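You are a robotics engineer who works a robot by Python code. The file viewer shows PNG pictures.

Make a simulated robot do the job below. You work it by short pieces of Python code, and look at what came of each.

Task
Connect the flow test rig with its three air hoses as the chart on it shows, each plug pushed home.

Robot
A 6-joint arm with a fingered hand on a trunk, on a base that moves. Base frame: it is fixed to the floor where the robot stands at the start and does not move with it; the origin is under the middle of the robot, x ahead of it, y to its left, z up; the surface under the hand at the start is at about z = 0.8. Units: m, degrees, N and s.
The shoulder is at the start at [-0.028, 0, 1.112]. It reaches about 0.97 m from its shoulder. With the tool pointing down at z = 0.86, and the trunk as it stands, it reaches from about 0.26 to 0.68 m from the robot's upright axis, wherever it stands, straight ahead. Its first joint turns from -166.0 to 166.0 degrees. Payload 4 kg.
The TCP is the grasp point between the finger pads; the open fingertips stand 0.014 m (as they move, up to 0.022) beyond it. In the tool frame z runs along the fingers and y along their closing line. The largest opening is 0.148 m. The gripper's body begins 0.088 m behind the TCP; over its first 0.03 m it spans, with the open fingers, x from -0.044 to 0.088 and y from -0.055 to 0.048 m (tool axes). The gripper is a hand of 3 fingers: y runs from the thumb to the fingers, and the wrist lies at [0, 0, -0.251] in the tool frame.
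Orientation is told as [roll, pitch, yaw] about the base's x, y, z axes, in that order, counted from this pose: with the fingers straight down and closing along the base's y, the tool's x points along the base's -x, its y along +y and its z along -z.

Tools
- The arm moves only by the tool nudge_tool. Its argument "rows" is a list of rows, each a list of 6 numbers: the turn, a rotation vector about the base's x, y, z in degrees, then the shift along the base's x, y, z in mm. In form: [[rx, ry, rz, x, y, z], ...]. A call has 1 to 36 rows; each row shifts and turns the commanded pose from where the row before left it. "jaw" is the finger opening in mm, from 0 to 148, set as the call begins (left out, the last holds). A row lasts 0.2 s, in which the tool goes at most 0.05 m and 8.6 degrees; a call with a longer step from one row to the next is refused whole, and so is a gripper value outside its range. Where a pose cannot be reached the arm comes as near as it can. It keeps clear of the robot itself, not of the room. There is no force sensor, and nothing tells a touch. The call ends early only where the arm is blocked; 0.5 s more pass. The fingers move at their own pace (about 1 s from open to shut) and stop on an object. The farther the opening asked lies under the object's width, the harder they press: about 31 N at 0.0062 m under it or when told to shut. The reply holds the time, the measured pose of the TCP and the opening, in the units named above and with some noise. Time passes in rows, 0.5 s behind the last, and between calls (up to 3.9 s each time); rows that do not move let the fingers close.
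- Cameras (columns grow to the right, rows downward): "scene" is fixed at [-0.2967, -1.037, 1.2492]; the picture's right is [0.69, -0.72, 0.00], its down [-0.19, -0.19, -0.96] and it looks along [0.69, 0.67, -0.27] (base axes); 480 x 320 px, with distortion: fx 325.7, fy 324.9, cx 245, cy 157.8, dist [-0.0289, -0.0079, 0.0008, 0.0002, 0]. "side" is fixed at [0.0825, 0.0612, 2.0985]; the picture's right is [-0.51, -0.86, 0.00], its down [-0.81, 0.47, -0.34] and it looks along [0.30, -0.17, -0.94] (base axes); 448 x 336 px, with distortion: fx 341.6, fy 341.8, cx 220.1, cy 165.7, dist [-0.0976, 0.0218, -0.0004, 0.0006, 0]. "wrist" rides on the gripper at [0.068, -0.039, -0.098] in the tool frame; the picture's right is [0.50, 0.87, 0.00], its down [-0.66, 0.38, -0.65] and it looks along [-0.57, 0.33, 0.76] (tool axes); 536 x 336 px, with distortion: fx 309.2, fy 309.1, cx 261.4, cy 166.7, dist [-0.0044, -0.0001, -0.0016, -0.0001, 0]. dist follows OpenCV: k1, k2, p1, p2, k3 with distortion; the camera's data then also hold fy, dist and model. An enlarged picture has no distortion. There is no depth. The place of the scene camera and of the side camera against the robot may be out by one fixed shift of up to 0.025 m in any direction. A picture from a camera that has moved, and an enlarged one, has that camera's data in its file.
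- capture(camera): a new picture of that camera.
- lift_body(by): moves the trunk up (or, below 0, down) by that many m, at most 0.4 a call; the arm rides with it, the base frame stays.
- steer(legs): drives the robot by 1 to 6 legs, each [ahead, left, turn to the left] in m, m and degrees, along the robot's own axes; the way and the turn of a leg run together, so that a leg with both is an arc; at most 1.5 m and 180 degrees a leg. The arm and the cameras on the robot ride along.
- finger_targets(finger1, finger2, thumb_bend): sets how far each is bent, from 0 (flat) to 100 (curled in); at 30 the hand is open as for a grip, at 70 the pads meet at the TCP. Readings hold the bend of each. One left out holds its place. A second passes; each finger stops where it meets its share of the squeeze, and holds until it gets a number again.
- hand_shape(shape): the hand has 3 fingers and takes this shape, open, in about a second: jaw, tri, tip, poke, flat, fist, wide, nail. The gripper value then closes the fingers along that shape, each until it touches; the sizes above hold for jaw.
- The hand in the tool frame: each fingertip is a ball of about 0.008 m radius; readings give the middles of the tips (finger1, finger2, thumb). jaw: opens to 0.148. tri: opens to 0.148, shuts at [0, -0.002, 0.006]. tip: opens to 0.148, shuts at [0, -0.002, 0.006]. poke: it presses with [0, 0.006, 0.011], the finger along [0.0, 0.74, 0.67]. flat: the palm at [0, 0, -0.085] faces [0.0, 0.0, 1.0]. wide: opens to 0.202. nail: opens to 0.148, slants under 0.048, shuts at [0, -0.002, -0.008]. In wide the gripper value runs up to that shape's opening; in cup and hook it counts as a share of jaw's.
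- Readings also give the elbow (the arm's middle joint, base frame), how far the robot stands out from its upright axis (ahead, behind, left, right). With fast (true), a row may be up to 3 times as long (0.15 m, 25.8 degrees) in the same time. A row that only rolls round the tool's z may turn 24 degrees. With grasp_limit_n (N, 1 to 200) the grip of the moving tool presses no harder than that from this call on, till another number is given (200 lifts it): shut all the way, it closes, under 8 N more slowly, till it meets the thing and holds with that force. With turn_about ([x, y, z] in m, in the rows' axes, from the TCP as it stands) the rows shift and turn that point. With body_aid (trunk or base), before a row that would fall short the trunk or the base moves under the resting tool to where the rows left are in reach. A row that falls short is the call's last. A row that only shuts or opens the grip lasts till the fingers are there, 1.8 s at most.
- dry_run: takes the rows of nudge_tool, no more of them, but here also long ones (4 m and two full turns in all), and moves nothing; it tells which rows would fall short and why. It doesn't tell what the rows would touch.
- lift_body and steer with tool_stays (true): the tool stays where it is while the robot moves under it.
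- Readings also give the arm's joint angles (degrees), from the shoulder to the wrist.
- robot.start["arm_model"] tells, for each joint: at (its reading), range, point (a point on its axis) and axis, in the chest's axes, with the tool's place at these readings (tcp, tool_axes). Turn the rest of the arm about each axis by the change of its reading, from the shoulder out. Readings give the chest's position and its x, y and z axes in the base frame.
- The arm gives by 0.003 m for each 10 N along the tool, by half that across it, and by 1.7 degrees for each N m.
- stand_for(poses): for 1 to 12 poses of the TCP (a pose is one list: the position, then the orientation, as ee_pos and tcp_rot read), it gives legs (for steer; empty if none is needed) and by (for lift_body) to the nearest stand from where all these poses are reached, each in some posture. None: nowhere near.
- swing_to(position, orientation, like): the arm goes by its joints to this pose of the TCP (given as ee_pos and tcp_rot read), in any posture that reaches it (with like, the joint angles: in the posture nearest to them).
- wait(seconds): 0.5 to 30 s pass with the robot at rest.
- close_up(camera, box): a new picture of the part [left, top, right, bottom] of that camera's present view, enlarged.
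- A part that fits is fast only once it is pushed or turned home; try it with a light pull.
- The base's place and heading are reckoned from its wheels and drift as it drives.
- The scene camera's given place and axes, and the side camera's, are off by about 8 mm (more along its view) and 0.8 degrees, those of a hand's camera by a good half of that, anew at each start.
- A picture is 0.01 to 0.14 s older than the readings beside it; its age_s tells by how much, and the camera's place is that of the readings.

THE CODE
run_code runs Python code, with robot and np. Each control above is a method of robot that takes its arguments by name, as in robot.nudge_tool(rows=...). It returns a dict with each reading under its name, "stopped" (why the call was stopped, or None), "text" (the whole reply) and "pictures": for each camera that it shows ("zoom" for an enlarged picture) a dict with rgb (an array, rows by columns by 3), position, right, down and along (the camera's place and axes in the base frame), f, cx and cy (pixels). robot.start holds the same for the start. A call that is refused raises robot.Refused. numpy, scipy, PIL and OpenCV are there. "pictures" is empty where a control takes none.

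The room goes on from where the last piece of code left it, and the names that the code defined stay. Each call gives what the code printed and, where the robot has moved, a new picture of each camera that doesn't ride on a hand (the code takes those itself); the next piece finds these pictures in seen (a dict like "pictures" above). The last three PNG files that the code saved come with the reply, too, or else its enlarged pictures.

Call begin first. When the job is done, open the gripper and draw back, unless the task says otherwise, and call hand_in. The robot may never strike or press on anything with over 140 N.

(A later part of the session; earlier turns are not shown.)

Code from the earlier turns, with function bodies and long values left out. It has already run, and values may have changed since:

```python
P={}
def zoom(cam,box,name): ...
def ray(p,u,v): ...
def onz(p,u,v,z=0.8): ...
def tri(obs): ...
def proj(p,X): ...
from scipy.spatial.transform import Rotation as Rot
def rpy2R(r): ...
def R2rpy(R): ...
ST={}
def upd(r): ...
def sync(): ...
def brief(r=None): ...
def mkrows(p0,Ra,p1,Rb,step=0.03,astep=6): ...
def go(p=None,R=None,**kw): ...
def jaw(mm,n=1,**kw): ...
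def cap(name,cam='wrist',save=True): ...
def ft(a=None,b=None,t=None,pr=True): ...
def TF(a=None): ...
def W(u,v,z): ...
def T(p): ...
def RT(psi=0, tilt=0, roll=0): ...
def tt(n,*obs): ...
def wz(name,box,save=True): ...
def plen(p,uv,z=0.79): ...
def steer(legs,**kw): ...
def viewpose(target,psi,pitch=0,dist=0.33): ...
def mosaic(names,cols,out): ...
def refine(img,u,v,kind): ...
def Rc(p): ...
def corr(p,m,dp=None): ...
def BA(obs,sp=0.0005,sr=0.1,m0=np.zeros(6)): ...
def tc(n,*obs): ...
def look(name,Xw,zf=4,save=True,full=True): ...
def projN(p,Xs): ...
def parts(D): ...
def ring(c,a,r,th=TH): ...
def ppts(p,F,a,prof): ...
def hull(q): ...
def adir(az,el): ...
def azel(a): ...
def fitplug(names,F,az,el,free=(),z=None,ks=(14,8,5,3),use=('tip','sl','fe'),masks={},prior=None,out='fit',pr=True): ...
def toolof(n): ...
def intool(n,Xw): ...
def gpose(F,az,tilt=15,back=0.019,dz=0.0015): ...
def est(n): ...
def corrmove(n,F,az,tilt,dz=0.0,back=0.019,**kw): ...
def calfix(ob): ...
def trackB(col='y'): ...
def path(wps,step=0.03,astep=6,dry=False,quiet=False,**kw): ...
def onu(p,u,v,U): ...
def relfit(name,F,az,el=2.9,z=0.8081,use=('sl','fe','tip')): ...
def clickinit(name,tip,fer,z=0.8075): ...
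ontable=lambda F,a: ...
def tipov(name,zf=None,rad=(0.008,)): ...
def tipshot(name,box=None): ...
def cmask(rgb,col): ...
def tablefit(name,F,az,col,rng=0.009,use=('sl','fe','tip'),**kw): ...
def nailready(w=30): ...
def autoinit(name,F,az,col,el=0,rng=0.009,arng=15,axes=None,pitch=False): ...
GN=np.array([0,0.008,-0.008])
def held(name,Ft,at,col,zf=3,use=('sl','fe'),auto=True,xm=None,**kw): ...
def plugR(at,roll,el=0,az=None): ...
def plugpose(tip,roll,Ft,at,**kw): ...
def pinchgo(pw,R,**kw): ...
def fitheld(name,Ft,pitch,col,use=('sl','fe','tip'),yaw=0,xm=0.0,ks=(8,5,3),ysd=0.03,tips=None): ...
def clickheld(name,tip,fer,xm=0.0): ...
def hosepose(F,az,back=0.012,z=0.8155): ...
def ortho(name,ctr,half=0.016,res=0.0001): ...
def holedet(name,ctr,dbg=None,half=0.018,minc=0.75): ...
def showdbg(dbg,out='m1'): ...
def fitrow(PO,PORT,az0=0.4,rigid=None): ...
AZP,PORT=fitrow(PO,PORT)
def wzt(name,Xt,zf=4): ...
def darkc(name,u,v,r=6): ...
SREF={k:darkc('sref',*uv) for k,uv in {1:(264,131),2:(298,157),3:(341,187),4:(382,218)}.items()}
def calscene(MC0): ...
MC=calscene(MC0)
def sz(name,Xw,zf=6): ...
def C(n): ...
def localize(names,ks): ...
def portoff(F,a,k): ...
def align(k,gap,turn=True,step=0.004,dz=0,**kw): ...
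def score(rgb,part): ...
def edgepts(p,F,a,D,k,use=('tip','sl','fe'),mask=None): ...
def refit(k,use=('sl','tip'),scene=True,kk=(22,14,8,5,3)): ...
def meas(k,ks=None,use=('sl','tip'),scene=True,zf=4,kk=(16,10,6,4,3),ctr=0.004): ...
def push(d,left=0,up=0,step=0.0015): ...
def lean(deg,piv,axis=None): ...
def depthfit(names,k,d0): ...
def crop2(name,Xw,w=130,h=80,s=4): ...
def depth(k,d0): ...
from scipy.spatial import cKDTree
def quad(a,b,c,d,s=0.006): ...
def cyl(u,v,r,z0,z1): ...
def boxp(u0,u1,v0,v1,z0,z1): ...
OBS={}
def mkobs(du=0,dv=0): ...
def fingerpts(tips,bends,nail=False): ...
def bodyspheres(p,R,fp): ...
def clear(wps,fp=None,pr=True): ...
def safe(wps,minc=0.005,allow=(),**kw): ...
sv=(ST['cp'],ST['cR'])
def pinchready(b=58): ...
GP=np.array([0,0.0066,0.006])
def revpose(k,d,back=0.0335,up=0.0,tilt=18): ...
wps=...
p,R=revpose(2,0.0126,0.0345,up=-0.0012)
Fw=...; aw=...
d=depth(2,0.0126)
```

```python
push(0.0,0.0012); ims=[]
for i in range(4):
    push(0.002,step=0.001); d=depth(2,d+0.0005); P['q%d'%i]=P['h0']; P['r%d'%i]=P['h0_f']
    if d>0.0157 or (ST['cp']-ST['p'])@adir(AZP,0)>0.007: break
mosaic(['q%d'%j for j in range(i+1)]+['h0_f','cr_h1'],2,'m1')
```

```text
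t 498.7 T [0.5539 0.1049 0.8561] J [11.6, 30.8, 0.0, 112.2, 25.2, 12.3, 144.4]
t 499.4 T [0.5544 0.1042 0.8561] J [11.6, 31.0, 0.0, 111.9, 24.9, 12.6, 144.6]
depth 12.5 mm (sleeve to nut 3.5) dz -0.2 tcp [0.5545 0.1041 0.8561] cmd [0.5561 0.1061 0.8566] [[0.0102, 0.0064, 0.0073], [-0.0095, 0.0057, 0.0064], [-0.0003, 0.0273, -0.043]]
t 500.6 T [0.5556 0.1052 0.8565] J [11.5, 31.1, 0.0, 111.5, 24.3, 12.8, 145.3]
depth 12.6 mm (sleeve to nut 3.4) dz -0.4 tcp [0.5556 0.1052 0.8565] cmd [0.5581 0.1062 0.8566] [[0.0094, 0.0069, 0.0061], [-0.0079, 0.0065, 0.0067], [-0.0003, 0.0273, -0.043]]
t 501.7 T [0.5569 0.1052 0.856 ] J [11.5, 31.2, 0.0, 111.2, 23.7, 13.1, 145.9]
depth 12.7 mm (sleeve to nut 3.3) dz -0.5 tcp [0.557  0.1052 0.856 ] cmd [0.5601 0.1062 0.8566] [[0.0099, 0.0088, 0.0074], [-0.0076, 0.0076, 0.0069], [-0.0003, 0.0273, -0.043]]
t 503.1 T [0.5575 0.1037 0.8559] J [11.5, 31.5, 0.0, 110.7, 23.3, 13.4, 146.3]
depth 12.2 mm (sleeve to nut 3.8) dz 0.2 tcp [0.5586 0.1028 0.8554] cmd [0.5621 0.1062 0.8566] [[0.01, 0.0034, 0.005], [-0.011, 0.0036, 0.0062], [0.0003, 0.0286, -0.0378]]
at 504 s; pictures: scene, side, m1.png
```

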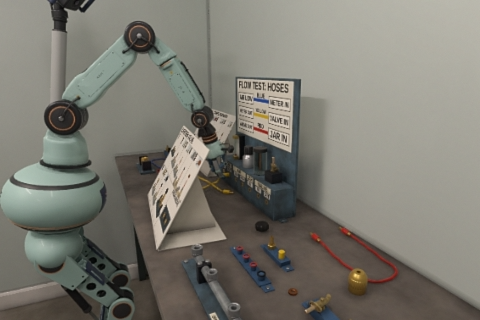

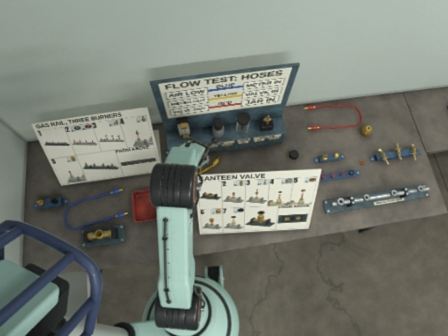

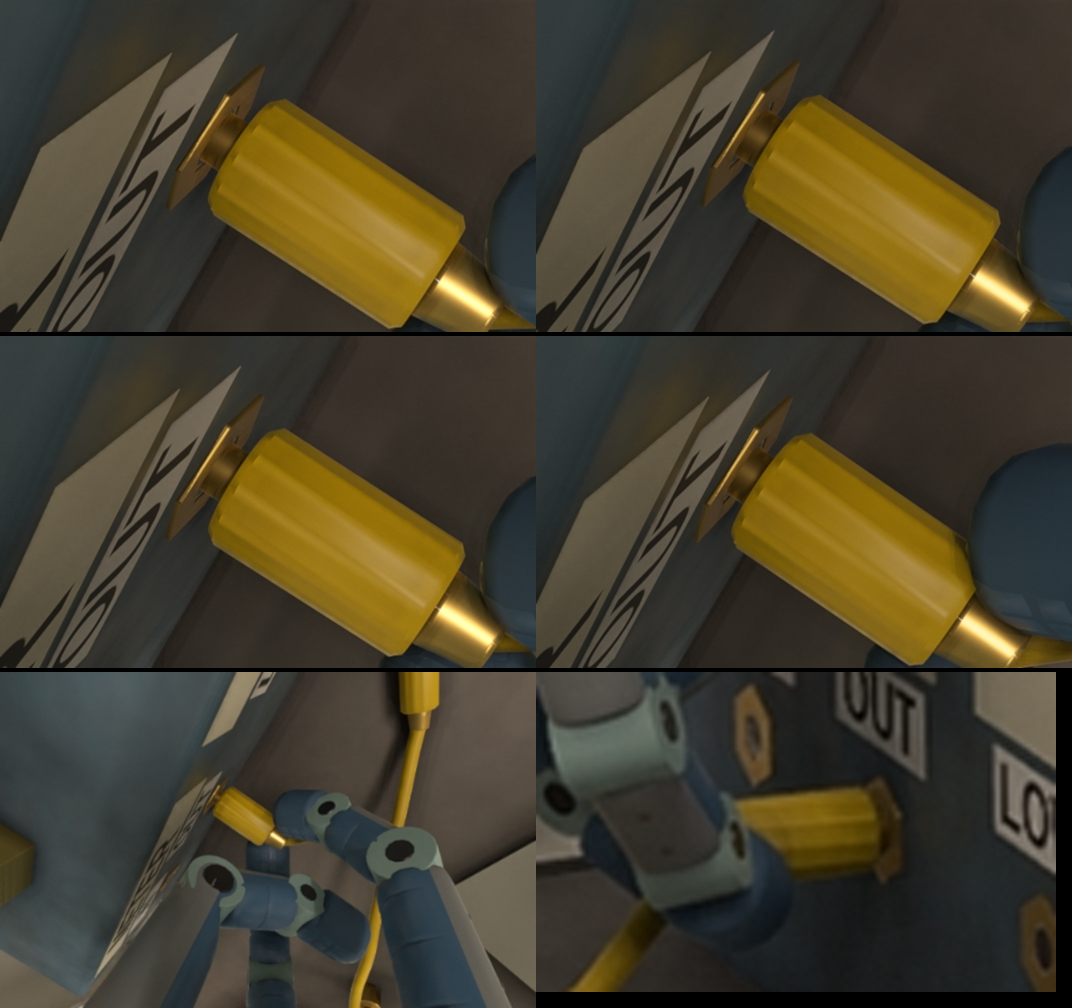

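```python
zoom('scene',[195,115,285,185],'sa'); zoom("side",[160,110,250,180],'sb')
print(ST['r']['tcp_rot'],R2rpy(ST['cR']),T(toolof('h0')[0]))
sv=ST['cp'].copy(); ST['cp']=ST['p'].copy(); clear([(ST['p']+adir(AZP,0)*0.005,None)]); ST['cp']=sv
mosaic(['sa','sb'],2,'m1')
```

```text
sa (320, 480, 3) {'position': [-0.2968, -1.037, 1.2492], 'right': [0.6927, -0.7212, 0.0], 'down': [-0.1949, -0.1872, -0.9628], 'along': [0.6944, 0.6669, -0.2703], 'f': 1483.5, 'cx': 262.8, 'cy': 195.6, 'age_s': 0.107}
sb (333, 448, 3) {'position': [0.0824, 0.0612, 2.0985], 'right': [-0.5057, -0.8627, 0.0], 'down': [-0.8098, 0.4746, -0.345], 'along': [0.2976, -0.1745, -0.9386], 'f': 1615.8, 'cx': 295.9, 'cy': 264.9, 'age_s': 0.093}
[-17.5, -0.1, 68.5] [-18.     0.    68.83] [0.5577 0.103  0.8558]
clearance mm {'sign': (23, 'wrist'), 'rig': (5, 'finger'), 'shelf': (8, 'camera')}
at 504 s; pictures: sa.png, sb.png, m1.png
```

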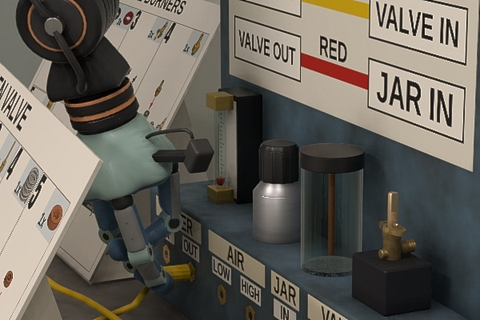

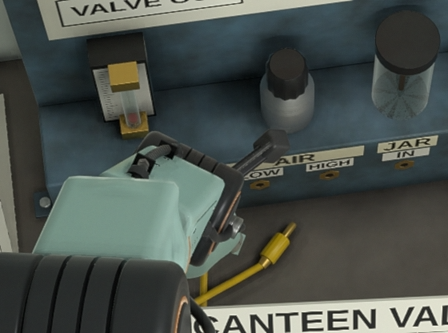

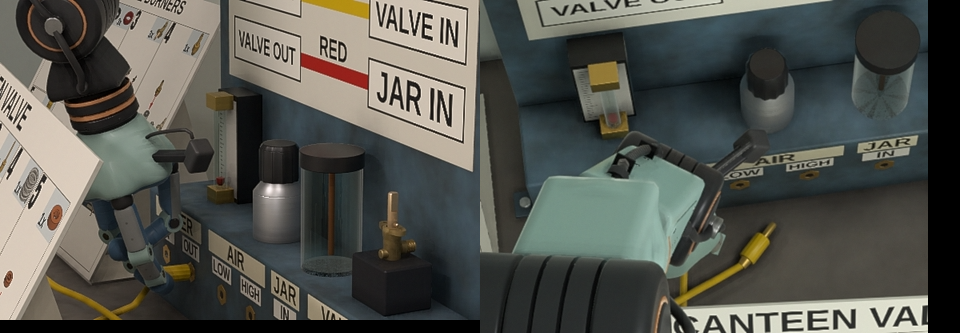

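```python
ft(73,73)
for i in range(3):
    push(0.0015,step=0.001); d=depth(2,0.013); P['q%d'%i]=P['h0']
    lag=(ST['cp']-ST['p'])@adir(AZP,0); print('lag',lag,ST['r']['tcp_rot'])
    if d>0.0157 or lag>0.0075: break
mosaic(['q%d'%j for j in range(i+1)]+['h0_f'],2,'m1')
```

```text
(73, 73, None) 0.0375 [69.0, 68.0, 100.0] [[0.0078, 0.0065, 0.0063], [-0.0102, 0.0057, 0.0064], [0.0001, 0.0271, -0.0409]] None
t 505.2 T [0.5592 0.1044 0.8562] J [11.5, 31.5, 0.0, 110.7, 23.3, 13.3, 146.4]
depth 12.3 mm (sleeve to nut 3.7) dz 0.3 tcp [0.5592 0.1044 0.8562] cmd [0.5636 0.1062 0.8566] [[0.0094, 0.0061, 0.006], [-0.0102, 0.0057, 0.0064], [0.0001, 0.0271, -0.0409]]
lag 0.004454896768456098 [-17.8, 0.1, 68.5]
t 506.2 T [0.561  0.1049 0.8552] J [11.4, 31.7, 0.0, 110.3, 22.7, 13.5, 147.0]
depth 12.7 mm (sleeve to nut 3.3) dz 0.1 tcp [0.561  0.1049 0.8553] cmd [0.5651 0.1063 0.8566] [[0.008, 0.0068, 0.0056], [-0.0102, 0.0072, 0.0059], [-0.0001, 0.0279, -0.0417]]
lag 0.004204146345869924 [-17.7, 0.0, 68.6]
t 507.7 T [0.5638 0.1033 0.855 ] J [11.3, 31.9, 0.0, 109.8, 22.1, 13.8, 147.7]
depth 15.5 mm (sleeve to nut 0.5) dz 0.1 tcp [0.5638 0.1032 0.8555] cmd [0.5666 0.1063 0.8566] [[0.008, 0.0068, 0.0056], [-0.0096, 0.0081, 0.0076], [0.0002, 0.0277, -0.0403]]
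lag 0.002900164735524735 [-17.7, 0.0, 68.5]
at 508 s; pictures: scene, side, m1.png
```

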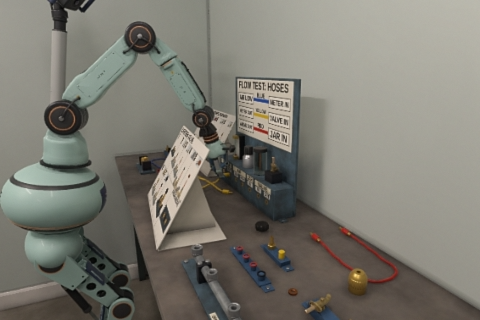

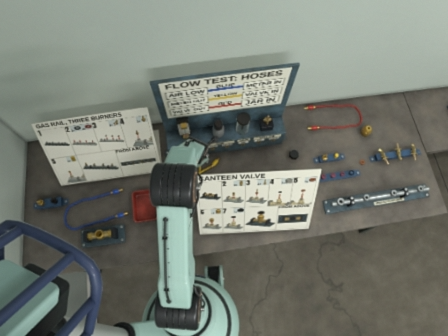

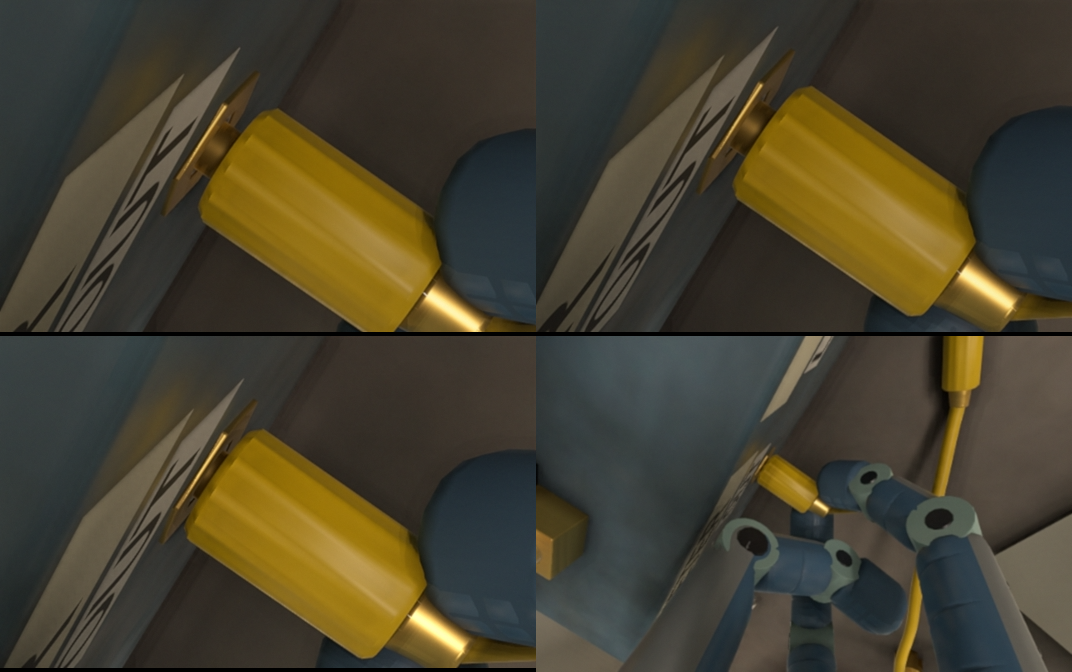

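```python
for i in range(2):
    push(0.0015,step=0.001); d=depth(2,0.0155); P['q%d'%i]=P['h0']
    lag=(ST['cp']-ST['p'])@adir(AZP,0); print('lag',lag,ST['r']['tcp_rot'])
mosaic(['q0','q1','h0_f','cr_h1'],2,'m1')
```

```text
t 508.9 T [0.5639 0.1037 0.8552] J [11.4, 32.0, 0.0, 109.7, 22.2, 13.9, 147.5]
depth 17.6 mm (sleeve to nut -1.6) dz -0.3 tcp [0.5639 0.1037 0.8552] cmd [0.5681 0.1063 0.8566] [[0.008, 0.0068, 0.0056], [-0.0096, 0.0081, 0.0076], [0.0002, 0.0277, -0.0403]]
lag 0.004264865667389971 [-17.7, 0.0, 68.6]
t 509.9 T [0.5643 0.1041 0.8557] J [11.4, 32.0, 0.0, 109.6, 21.8, 14.0, 147.9]
depth 17.4 mm (sleeve to nut -1.4) dz -0.2 tcp [0.5622 0.1039 0.856 ] cmd [0.5696 0.1063 0.8566] [[0.0082, 0.0076, 0.0054], [-0.0096, 0.0081, 0.0076], [0.0004, 0.0282, -0.0418]]
lag 0.00745254440751644 [-17.7, 0.0, 68.6]
at 510 s; pictures: scene, side, m1.png
```

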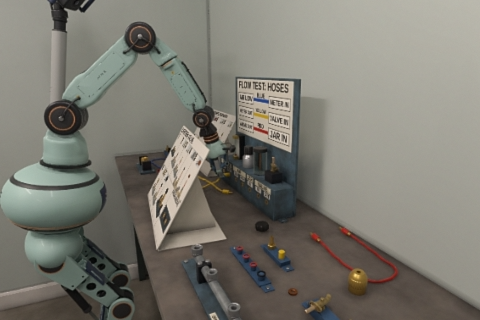

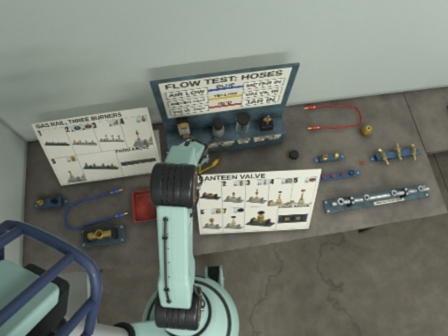

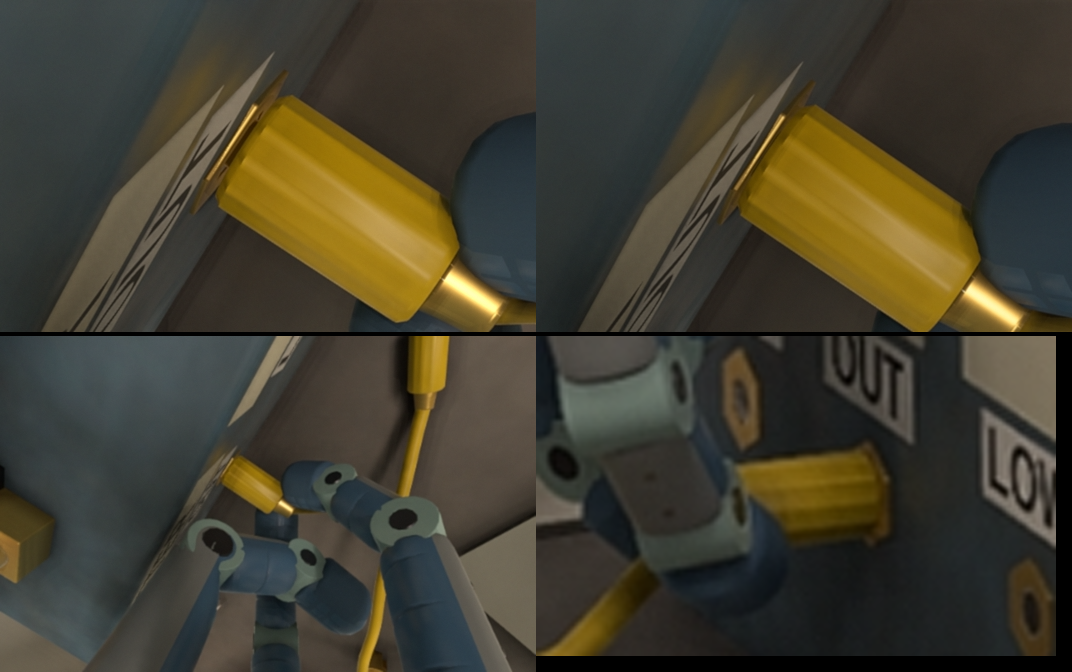

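```python
push(0.001,step=0.001); upd(robot.wait(seconds=0.5)); look('q0',PORT[2]-adir(AZP,0)*0.004,6,save=False); print(T(ST['p']),ST['r']['fingertips'])
push(-0.008,step=0.002); ft(61,61); push(-0.003,0,0.02,step=0.005); upd(robot.wait(seconds=0.5)); look('q1',PORT[2]-adir(AZP,0)*0.004,6,save=False)
mosaic(['q0','q1','q1_f'],2,'m1')
```

```text
t 510.9 T [0.565  0.1041 0.8557] J [11.4, 32.2, 0.0, 109.1, 21.4, 14.2, 148.3]
[0.565  0.1041 0.8557] [[0.0082, 0.0076, 0.0054], [-0.01, 0.009, 0.0069], [0.0004, 0.0282, -0.0418]]
t 512.3 T [0.5623 0.1042 0.8554] J [11.4, 31.7, 0.0, 110.3, 23.0, 13.3, 146.7]
(61, 61, None) 0.0362 [61.0, 61.0, 99.0] [[0.0214, 0.0124, 0.0045], [-0.0219, 0.0116, 0.0059], [-0.0004, 0.0283, -0.039]] None
t 514.8 T [0.5572 0.1032 0.8751] J [11.6, 28.9, 0.0, 111.3, 20.7, 15.0, 148.9]
at 515 s; pictures: scene, side, m1.png
```

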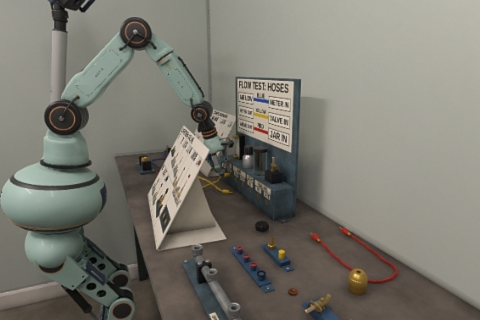

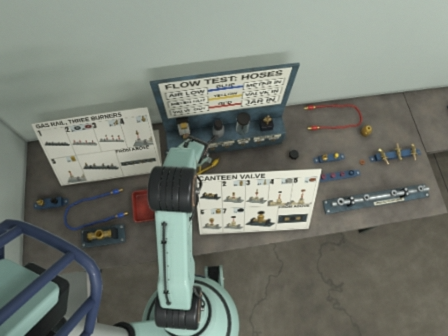

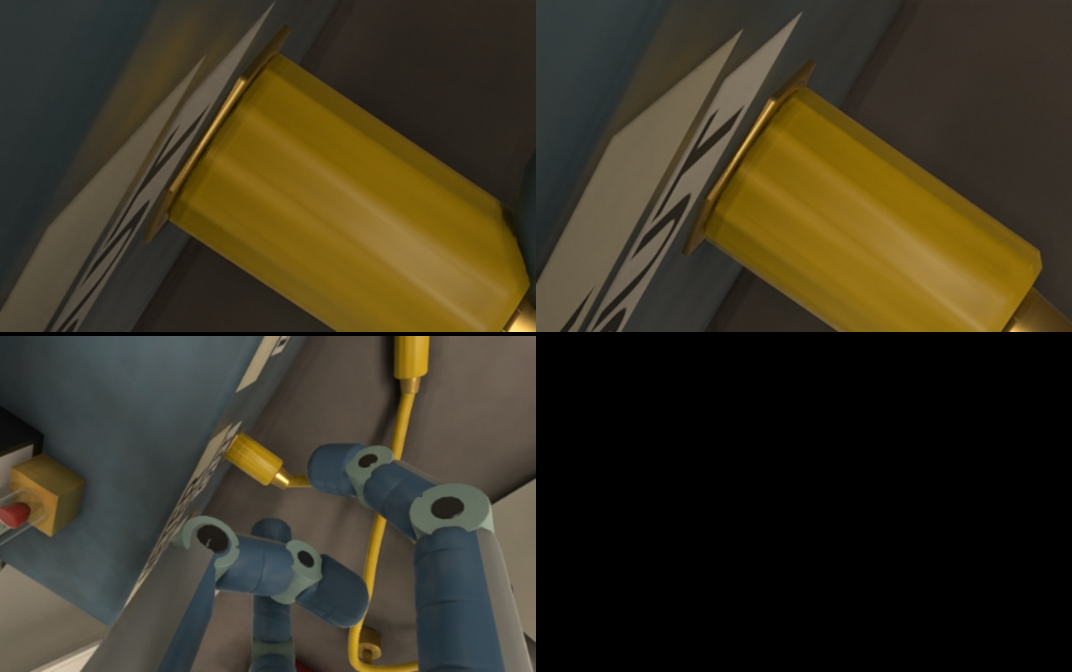

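```python
wps=[(W(0.535,0.11,0.95),RT(-180,-10,0)),(W(0.52,0.11,0.96),RT(-150,0,0)),(W(0.52,0.09,0.96),RT(-90,0,0)),(W(0.52,0.06,0.92),RT(-35,10,0))]
safe(wps,step=0.015,astep=5); upd(robot.wait(seconds=0.5))
look('b0',W(0.55,0.03,0.8075),3,save=False); zoom("side",[160,120,280,210],'sb'); mosaic(['b0_f','b0','sb'],2,'m1')
```

```text
clearance mm {'rig': (24, 'finger'), 'shelf': (14, 'camera')}
every row is in reach
t 523.5 T [0.5174 0.0581 0.9189] J [14.2, 23.7, 0.0, 109.1, -3.3, 29.9, 23.9]
sb (333, 448, 3) {'position': [0.0824, 0.0612, 2.0985], 'right': [-0.5057, -0.8627, 0.0], 'down': [-0.8098, 0.4746, -0.345], 'along': [0.2976, -0.1745, -0.9386], 'f': 1257.0, 'cx': 224.4, 'cy': 168.9, 'age_s': 0.093}
at 524 s; pictures: scene, side, sb.png, m1.png
```

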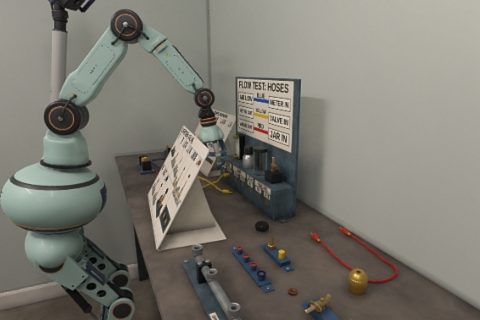

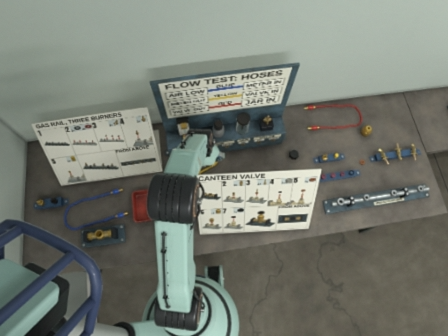

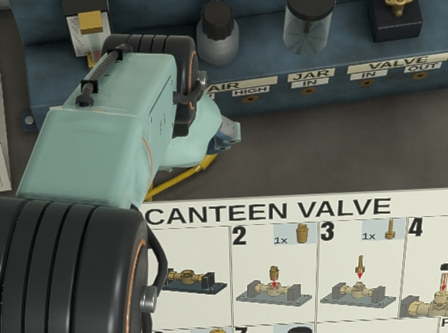

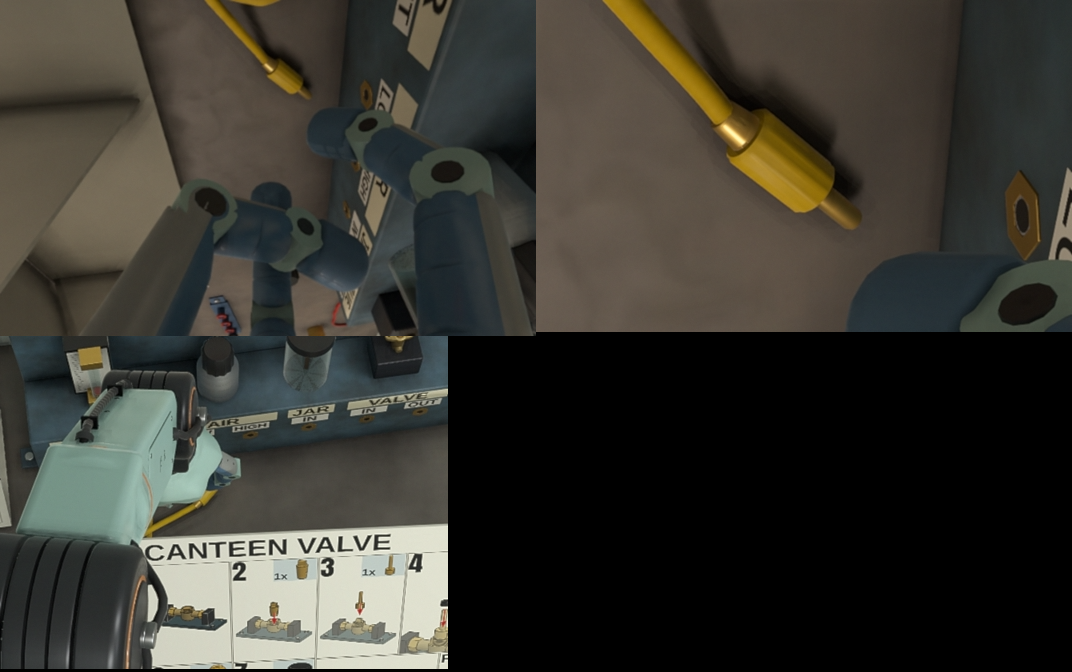

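```python
F_,az_=clickinit('b0',(319,222),(187,116)); Fb,ab=tablefit('b0',F_,az_,'y'); azb=azel(ab)[0]
NAILP=fingerpts([[0.0195,0.0112,-0.008],[-0.0195,0.0112,-0.008],[0,0.028,-0.039]],[67,67,100],True)
JAWP=fingerpts([[0.0225,0.013,0.006],[-0.0225,0.013,0.006],[0,0.028,-0.039]],[60,60,100])
def nailpose(F,az,tilt=15,back=0.018):
    R=RT(az,tilt); p=F-adir(az,0)*back-R@GN; p[2]=0.8112-(R@np.array([0,0.0112,-0.008]))[2]; return p,R
for tilt in(10,15,20):
    p,R=nailpose(Fb,azb,tilt); print(tilt,T(p)); sv=(ST['cp'],ST['cR']); ST['cp'],ST['cR']=p+[0,0,0.03],R
    clear([(p,R)],NAILP); clear([(p+[0,0,0.013],R)],JAWP); ST['cp'],ST['cR']=sv
mosaic(['o_b0'],1,'m1')
```

```text
F [0.5526 0.0225 0.8073] az,el [-47.16  -0.3 ] med 0.33 {}
10 [0.5359 0.0405 0.8014]
clearance mm {'rig': (-10, 'finger')}
clearance mm {'rig': (-12, 'finger')}
15 [0.5365 0.0399 0.8006]
clearance mm {'sign': (19, 'forearm'), 'rig': (-10, 'finger')}
clearance mm {'sign': (22, 'forearm'), 'rig': (-13, 'finger')}
20 [0.5371 0.0392 0.7999]
clearance mm {'sign': (5, 'forearm'), 'rig': (-12, 'finger')}
clearance mm {'sign': (8, 'forearm'), 'rig': (-12, 'finger')}
at 524 s; pictures: m1.png
```

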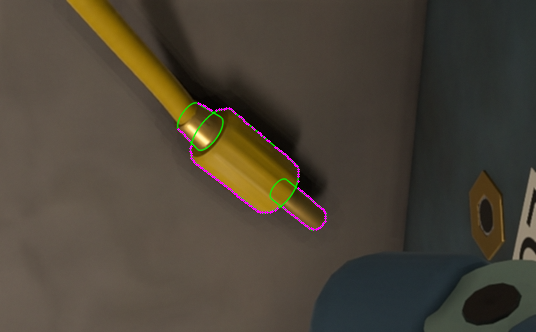

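```python
safe([(W(0.52,0.09,0.97),RT(20,0,0))],step=0.015,astep=5); clear([(W(0.52,-0.17,0.97),None)])
r=steer([[0,-0.257,0]])
ft(45,45,None,pr=False); ft(None,None,45,pr=False); upd(robot.hand_shape(shape='tip')); jaw(70,2)
names=[]
def snap(n,zs=()):
    upd(robot.wait(seconds=0.5)); cap(n,save=False); names.append(n)
    for k in zs: look(n+'_%d'%k,PORT[k],4,save=False); names.append(n+'_%d'%k)
safe([(W(0.50,-0.13,0.95),RT(60,0,0))],step=0.015,astep=5); snap('e0')
safe([(W(0.50,-0.06,0.93),RT(60,0,0))],step=0.015,astep=5); snap('e1')
safe([(W(0.50,-0.08,0.93),RT(10,0,0))],step=0.015,astep=5); snap('e2')
safe([(W(0.50,-0.18,0.93),RT(100,0,0))],step=0.015,astep=5); snap('e3')
mosaic(['e0','e1','e2','e3'],2,'m1')
```

```text
clearance mm {'shelf': (23, 'finger')}
every row is in reach
t 526.7 T [0.519  0.0881 0.9698] J [13.0, 22.4, 0.0, 99.9, 2.6, 49.6, -34.3]
clearance mm {'sign': (16, 'camera'), 'shelf': (18, 'finger')}
t 529.9 p [0.4196, -0.3464, 0.9678] rot [0.0, 0.1, -91.9] w 0.0361 J [13.0, 22.4, 0.0, 99.9, 2.6, 49.6, -34.1] stop None
base [ 0.0479 -0.0591] 0.3000000000000007 stands [0.527, 0.286, 0.359, 0.26] tcp [ 0.5188 -0.164   0.9678]
clearance mm {'sign': (-5, 'camera'), 'shelf': (20, 'finger')}
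Traceback (most recent call last):
  File "code101", line 9, in <module>
    safe([(W(0.50,-0.13,0.95),RT(60,0,0))],step=0.015,astep=5); snap('e0')
    ~~~~^^^^^^^^^^^^^^^^^^^^^^^^^^^^^^^^^^^^^^^^^^^^^^^^^^^^^^
  File "code91", line 58, in safe
    if bad: raise RuntimeError('too near: %s'%bad)
            ^^^^^^^^^^^^^^^^^^^^^^^^^^^^^^^^^^^^^^
RuntimeError: too near: {'sign': (np.float64(-0.004593759806252311), 'camera')}
at 536 s; pictures: scene, side
```

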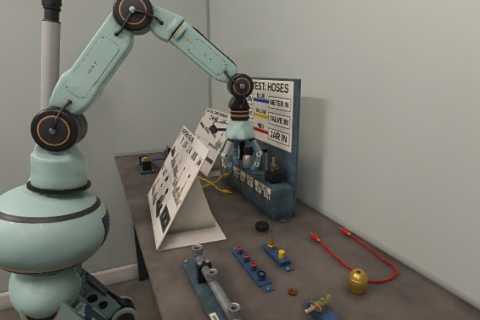

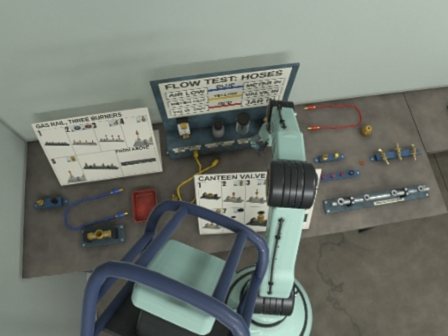

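```python
jaw(50,2)
safe([(W(0.515,-0.11,0.92),RT(5,0,0))],step=0.015,astep=5); snap('e0')
safe([(W(0.515,-0.04,0.885),RT(5,0,0))],step=0.015,astep=5); snap('e1')
safe([(W(0.505,-0.12,0.875),RT(20,0,0)),(W(0.50,-0.14,0.87),RT(100,0,0))],step=0.015,astep=5); snap('e2')
safe([(W(0.51,-0.21,0.89),RT(115,0,0))],step=0.015,astep=5); snap('e3')
safe([(W(0.51,-0.10,0.89),RT(115,0,0))],step=0.015,astep=5); snap('e4')
dbg=[];PO=[]
for n in names:
    for k in (1,3,4,5,6,7):
        r=holedet(n,PORT[k],dbg,half=0.02)
        if r and 3.0<r[2]<3.9: PO.append((k,n,*r[0])); print(n,k,T(r[1]),round(r[2],2),round(r[3],2))
mosaic(names,2,'m1')
```

```text
every row is in reach
t 538.5 T [ 0.5164 -0.11    0.9198] J [6.6, 25.4, 0.0, 104.4, 1.7, 42.0, -12.2]
every row is in reach
t 540.7 T [ 0.5167 -0.0418  0.8854] J [-1.5, 28.8, 0.0, 105.5, 0.1, 37.3, -3.0]
clearance mm {'rig': (12, 'finger'), 'shelf': (25, 'finger')}
every row is in reach
t 546.0 T [ 0.5004 -0.1396  0.8716] J [10.3, 29.6, 0.0, 107.6, 3.1, 34.9, -112.3]
every row is in reach
t 547.9 T [ 0.5119 -0.209   0.892 ] J [17.8, 30.4, 0.0, 101.6, 4.1, 40.3, -135.5]
every row is in reach
t 550.4 T [ 0.5113 -0.1023  0.8912] J [5.6, 27.7, 0.0, 106.3, 1.3, 37.7, -121.2]
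e0 4 [ 0.5895 -0.0244  0.8482] 3.63 0.95
e0 6 [ 0.5914 -0.1553  0.8485] 3.23 0.9
e1 3 [0.5886 0.036  0.8495] 3.62 0.96
e1 5 [ 0.5905 -0.0894  0.8494] 3.24 0.92
e1 7 [ 0.5923 -0.2152  0.8496] 3.22 0.79
e2 3 [0.5886 0.0375 0.8507] 3.59 0.88
e2 4 [ 0.5895 -0.0225  0.8505] 3.61 0.86
e2 5 [ 0.5905 -0.0873  0.8506] 3.25 0.92
e2 6 [ 0.5914 -0.1522  0.8506] 3.3 0.94
e3 4 [ 0.5895 -0.0227  0.8498] 3.61 0.8
e3 6 [ 0.5914 -0.153   0.8501] 3.28 0.9
e4 4 [ 0.5895 -0.0223  0.8504] 3.55 0.85
e4 5 [ 0.5905 -0.0874  0.8505] 3.28 0.92
e4 6 [ 0.5914 -0.1525  0.8504] 3.33 0.94
at 551 s; pictures: scene, side, m1.png
```

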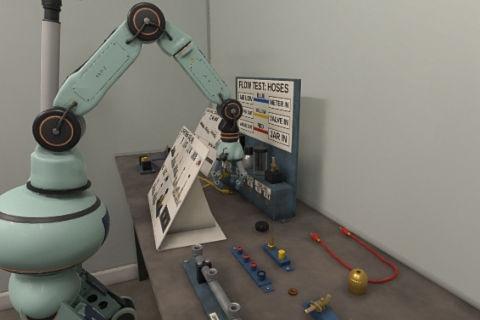

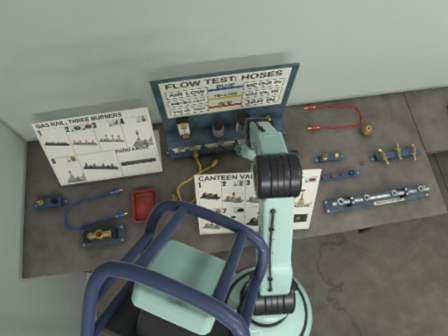

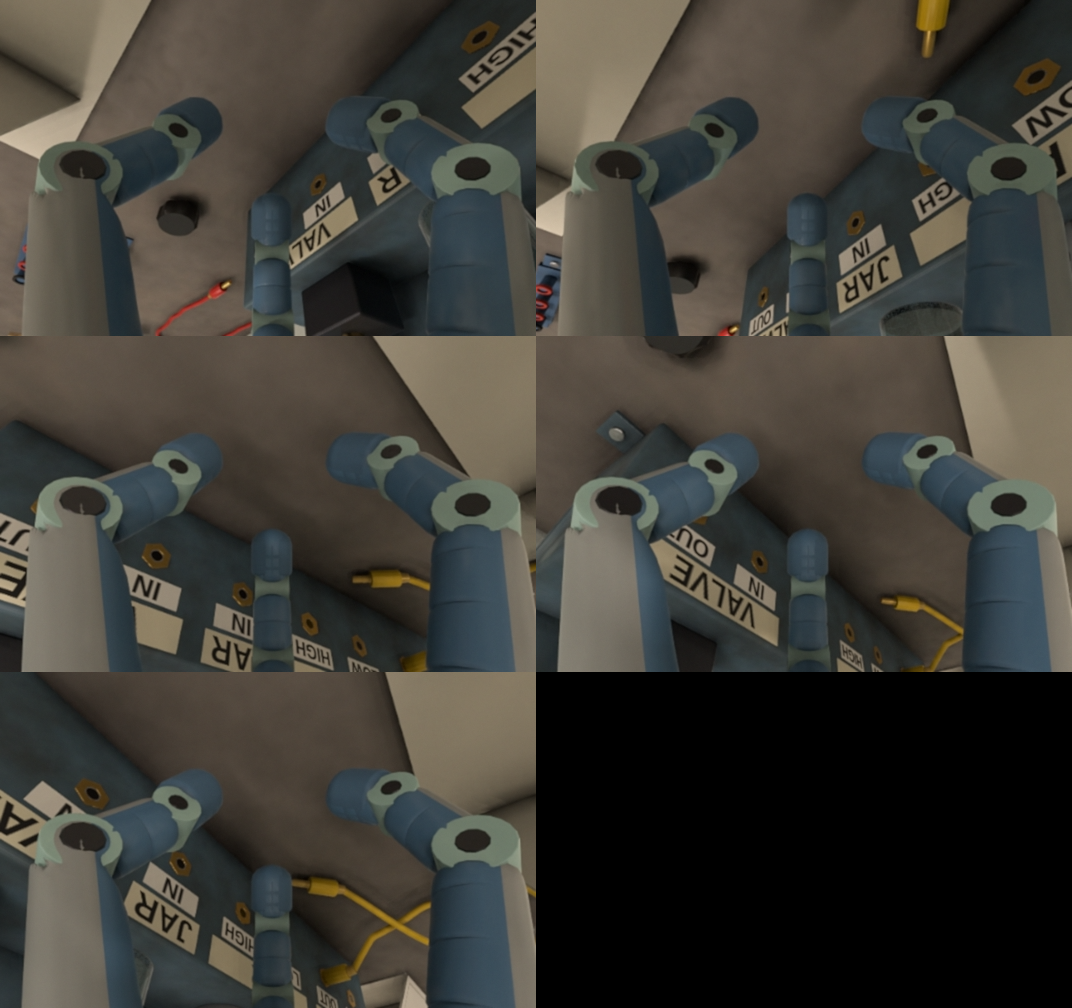

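```python
OLD=dict(PORT); AZP,PORT=fitrow(PO,PORT,0.8)
SREF.update({5:darkc('sref',430,253)})
P['sref2']=P['b']
zoom('scene',[235,175,295,215],'sref2')
MC=calscene(MC)
print({k:proj(C('sref2'),PORT[k]).round(0).tolist() for k in range(4,8)})
look('q0',PORT[6],6,save=False); look('q1',PORT[4],6,save=False); look('q2',PORT[5],6,save=False)
mosaic(['q0','q1','q2','sref2'],2,'m1')
```

```text
row [ 0.5894  0.851   0.8786  0.0357 -0.024  -0.0885 -0.1531 -0.2133] sd [0.0007 0.0007 0.094  0.0008 0.0006 0.0005 0.0005 0.001 ] rms 0.17
{1: [0.5855, 0.1669, 0.851], 2: [0.5864, 0.107, 0.851], 3: [0.5875, 0.0357, 0.851], 4: [0.5884, -0.024, 0.851], 5: [0.5894, -0.0885, 0.851], 6: [0.5904, -0.1531, 0.851], 7: [0.5913, -0.2133, 0.851]}
sref2 (320, 480, 3) {'position': [-0.2967, -1.037, 1.2492], 'right': [0.6927, -0.7212, 0.0], 'down': [-0.1949, -0.1872, -0.9628], 'along': [0.6944, 0.6669, -0.2703], 'f': 2596.2, 'cx': 80.2, 'cy': -137.7, 'age_s': 0.108}
scene [26.7213 -2.0908 16.7039] [ 1.0805 -0.6002 -0.2201] [ 0.1  0.8 -0.4 -1.   0.3 -0.1  0.2 -0.  -0.1  0.3]
{4: [58.0, 72.0], 5: [118.0, 117.0], 6: [184.0, 165.0], 7: [252.0, 216.0]}
at 551 s; pictures: sref2.png, m1.png
```

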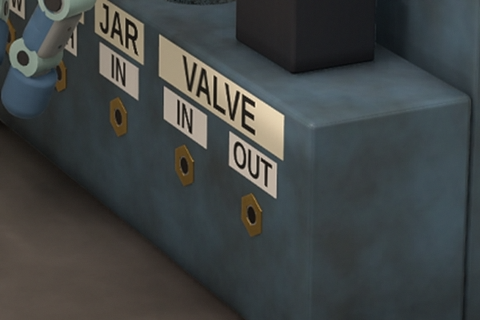

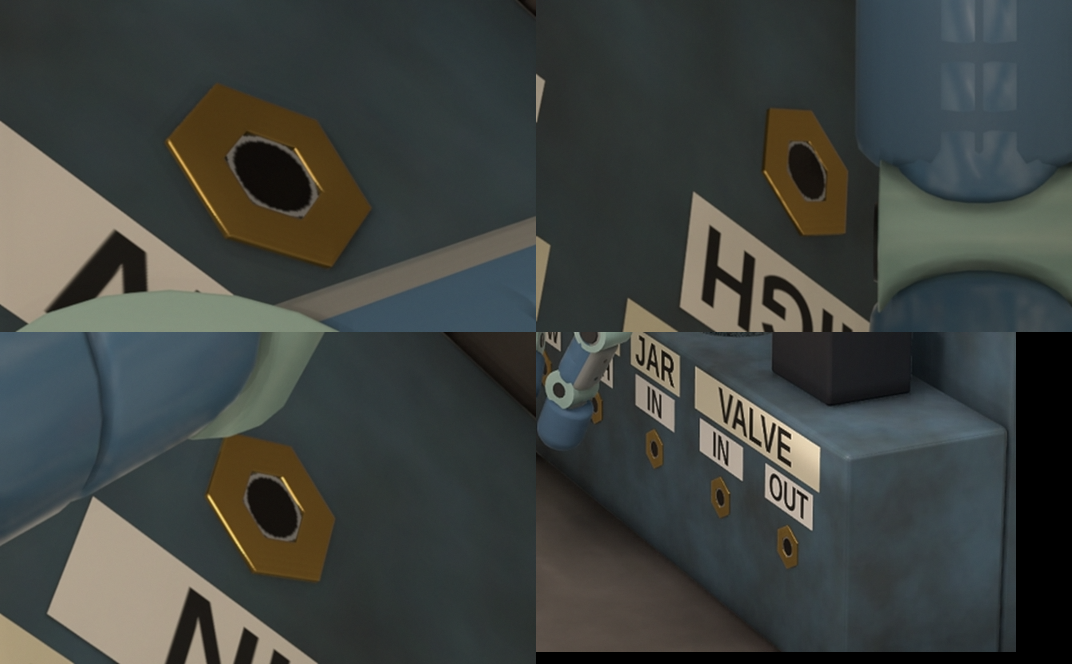

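```python
jaw(20,2)
Fb=W(0.5520,0.024,0.8075)
p,R=hosepose(Fb,-48,0.021); print(T(p))
safe([(W(0.515,-0.03,0.885),RT(70,0,0)),(p+[0,0,0.06],R)],step=0.015,astep=5); upd(robot.wait(seconds=0.5)); cap('g0',save=False)
clear([(p,R)])
safe([(p+[0,0,0.028],R)],minc=0.002,step=0.01); upd(robot.wait(seconds=0.5)); look('g1',Fb-adir(-48,0)*0.03,2,save=False); sz('g2',Fb,5)
mosaic(['g0','g1_f','g1','g2'],2,'m1')
```

```text
[0.518  0.0647 0.8155]
clearance mm {'rig': (11, 'finger'), 'shelf': (19, 'finger')}
every row is in reach
t 555.7 T [0.5202 0.0661 0.8753] J [-13.7, 32.0, 0.0, 101.8, -2.7, 38.2, -25.8]
clearance mm {'rig': (5, 'finger')}
clearance mm {'rig': (5, 'finger')}
every row is in reach
t 557.4 T [0.5195 0.0644 0.8428] J [-13.4, 35.4, 0.0, 101.8, -2.8, 34.7, -26.1]
at 558 s; pictures: scene, side, m1.png
```

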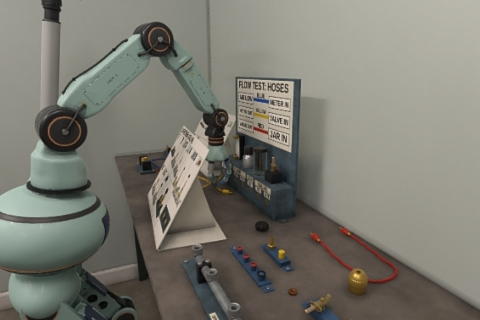

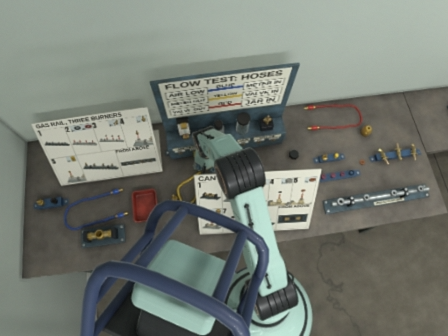

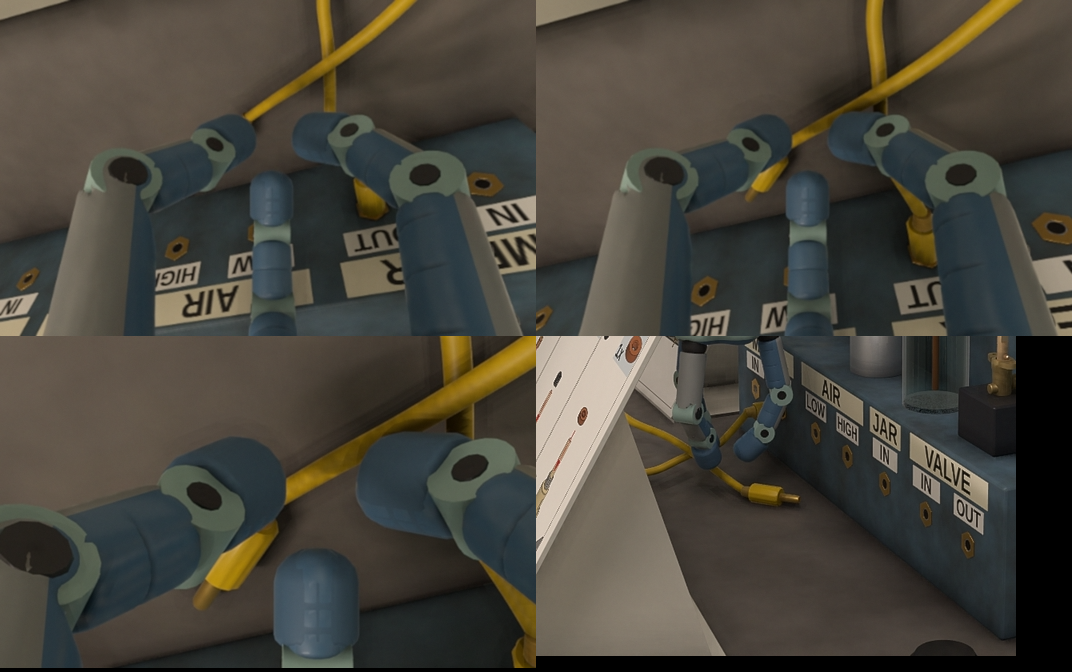

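```python
def curve3(nA,ptsA,nB,polyB):
    out=[];polyB=np.array(polyB,float)
    for uv in ptsA:
        o,d=ray(C(nA),*uv); ts=np.arange(0.05,0.6,0.0005); q=projN(C(nB),o+np.outer(ts,d)); best=np.full(len(ts),1e9)
        for a,b in zip(polyB[:-1],polyB[1:]):
            s=np.clip((q-a)@(b-a)/((b-a)@(b-a)),0,1); best=np.minimum(best,np.linalg.norm(q-a-np.outer(s,b-a),axis=1))
        j=np.argmin(best); out.append(o+ts[j]*d); print(uv,T(out[-1]),best[j].round(1))
    return np.array(out)
Hc=curve3('g1',[(290,153),(330,130),(380,103),(440,75),(520,27)],'g2',[(208,154),(186,139),(160,119),(125,97),(92,81)])
tc('fer',('g1',262,185),('g2',209,154)); tc('tip',('g1',199,270),('g2',263,163))
```

```text
(290, 153) [0.5258 0.0546 0.813 ] 0.1
(330, 130) [0.5187 0.0673 0.818 ] 0.1
(380, 103) [0.5113 0.0808 0.8239] 0.0
(440, 75) [0.5065 0.0945 0.8271] 0.1
(520, 27) [0.4982 0.1103 0.8317] 0.0
fer [0.5333 0.0436 0.8106] [0.0017, 0.0017]
tip [0.5637 0.0114 0.8085] [0.0001, 0.0001]
at 558 s; pictures: none, as the robot has not moved
```

```python
def leanR(R,deg): return Rot.from_rotvec(W(0,-1,0)*np.radians(deg)).as_matrix()@R
R=leanR(RT(31,0),5); hc=W(0.520,0.065,0.817); p=hc-R@np.array([0,-0.002,0.005]); print(T(p),T(R[:,2]))
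e=(toolof('g1')[0]+ST['p'])/2-ST['cp']; print(T(e))
safe([(p-e+[0,0,0.022],R)],minc=0.002,step=0.005,astep=3); jaw(24,2); safe([(p-e,R)],minc=0.002,step=0.005); upd(robot.wait(seconds=0.5)); cap('g2',save=False)
r=jaw(0,3,grasp_limit_n=18); print(r['fingertips']); cap('g3',save=False)
go(ST['cp']+W(-0.003,-0.005,0.02),None,step=0.005); upd(robot.wait(seconds=0.5)); cap('g4',save=False); sz('g5',Fb,5); print(ST['r']['fingertips'])
mosaic(['g2','g3','g4','g5'],2,'m1')
```

```text
[0.5213 0.066  0.8221] [ 0.0872  0.     -0.9962]
[ 0.0014 -0.0002 -0.0003]
clearance mm {'rig': (6, 'finger')}
every row is in reach
t 559.2 T [0.5218 0.067  0.8445] J [-14.2, 33.7, 0.0, 105.9, -6.5, 27.8, -10.8]
clearance mm {'rig': (10, 'finger')}
every row is in reach
t 561.5 T [0.5224 0.0658 0.8228] J [-14.1, 36.3, 0.0, 105.6, -6.9, 25.5, -10.6]
[[0.0045, 0.0018, 0.0077], [-0.0062, 0.0039, 0.0082], [-0.0003, -0.0047, 0.0073]]
t 565.5 T [0.5175 0.0603 0.8427] J [-13.6, 33.4, 0.0, 106.9, -6.4, 27.0, -11.6]
[[0.0054, 0.0013, 0.0055], [-0.0056, 0.0053, 0.0066], [-0.0001, -0.0046, 0.0062]]
at 568 s; pictures: scene, side, m1.png
```

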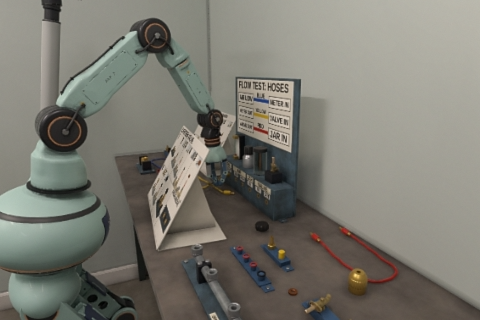

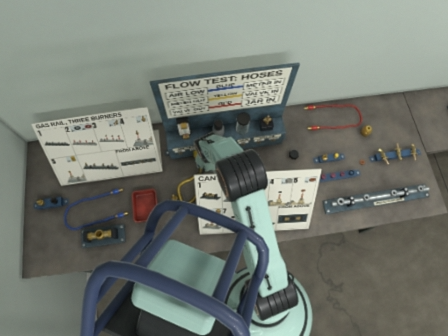

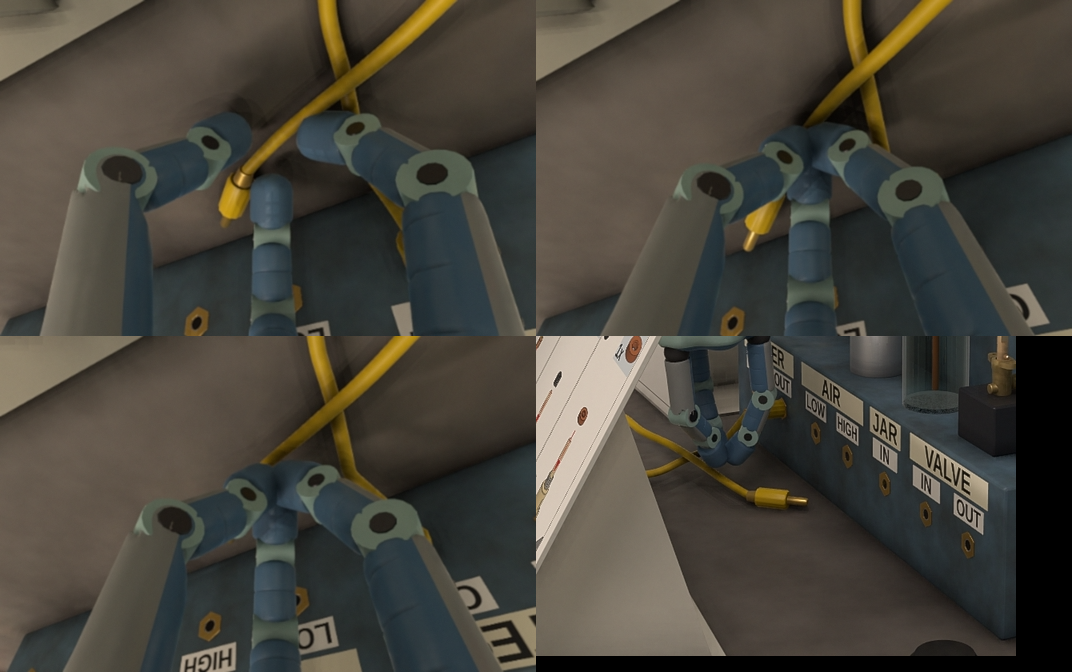

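```python
go(ST['cp']+W(-0.003,0,0.003),None,quiet=True); jaw(26,2); upd(robot.wait(seconds=0.5)); look('g1',Fb-adir(-48,0)*0.03,2,save=False); sz('g2',Fb,5)
mosaic(['g1','g2'],2,'m1')
```

```text
at 573 s; pictures: scene, side, m1.png
```

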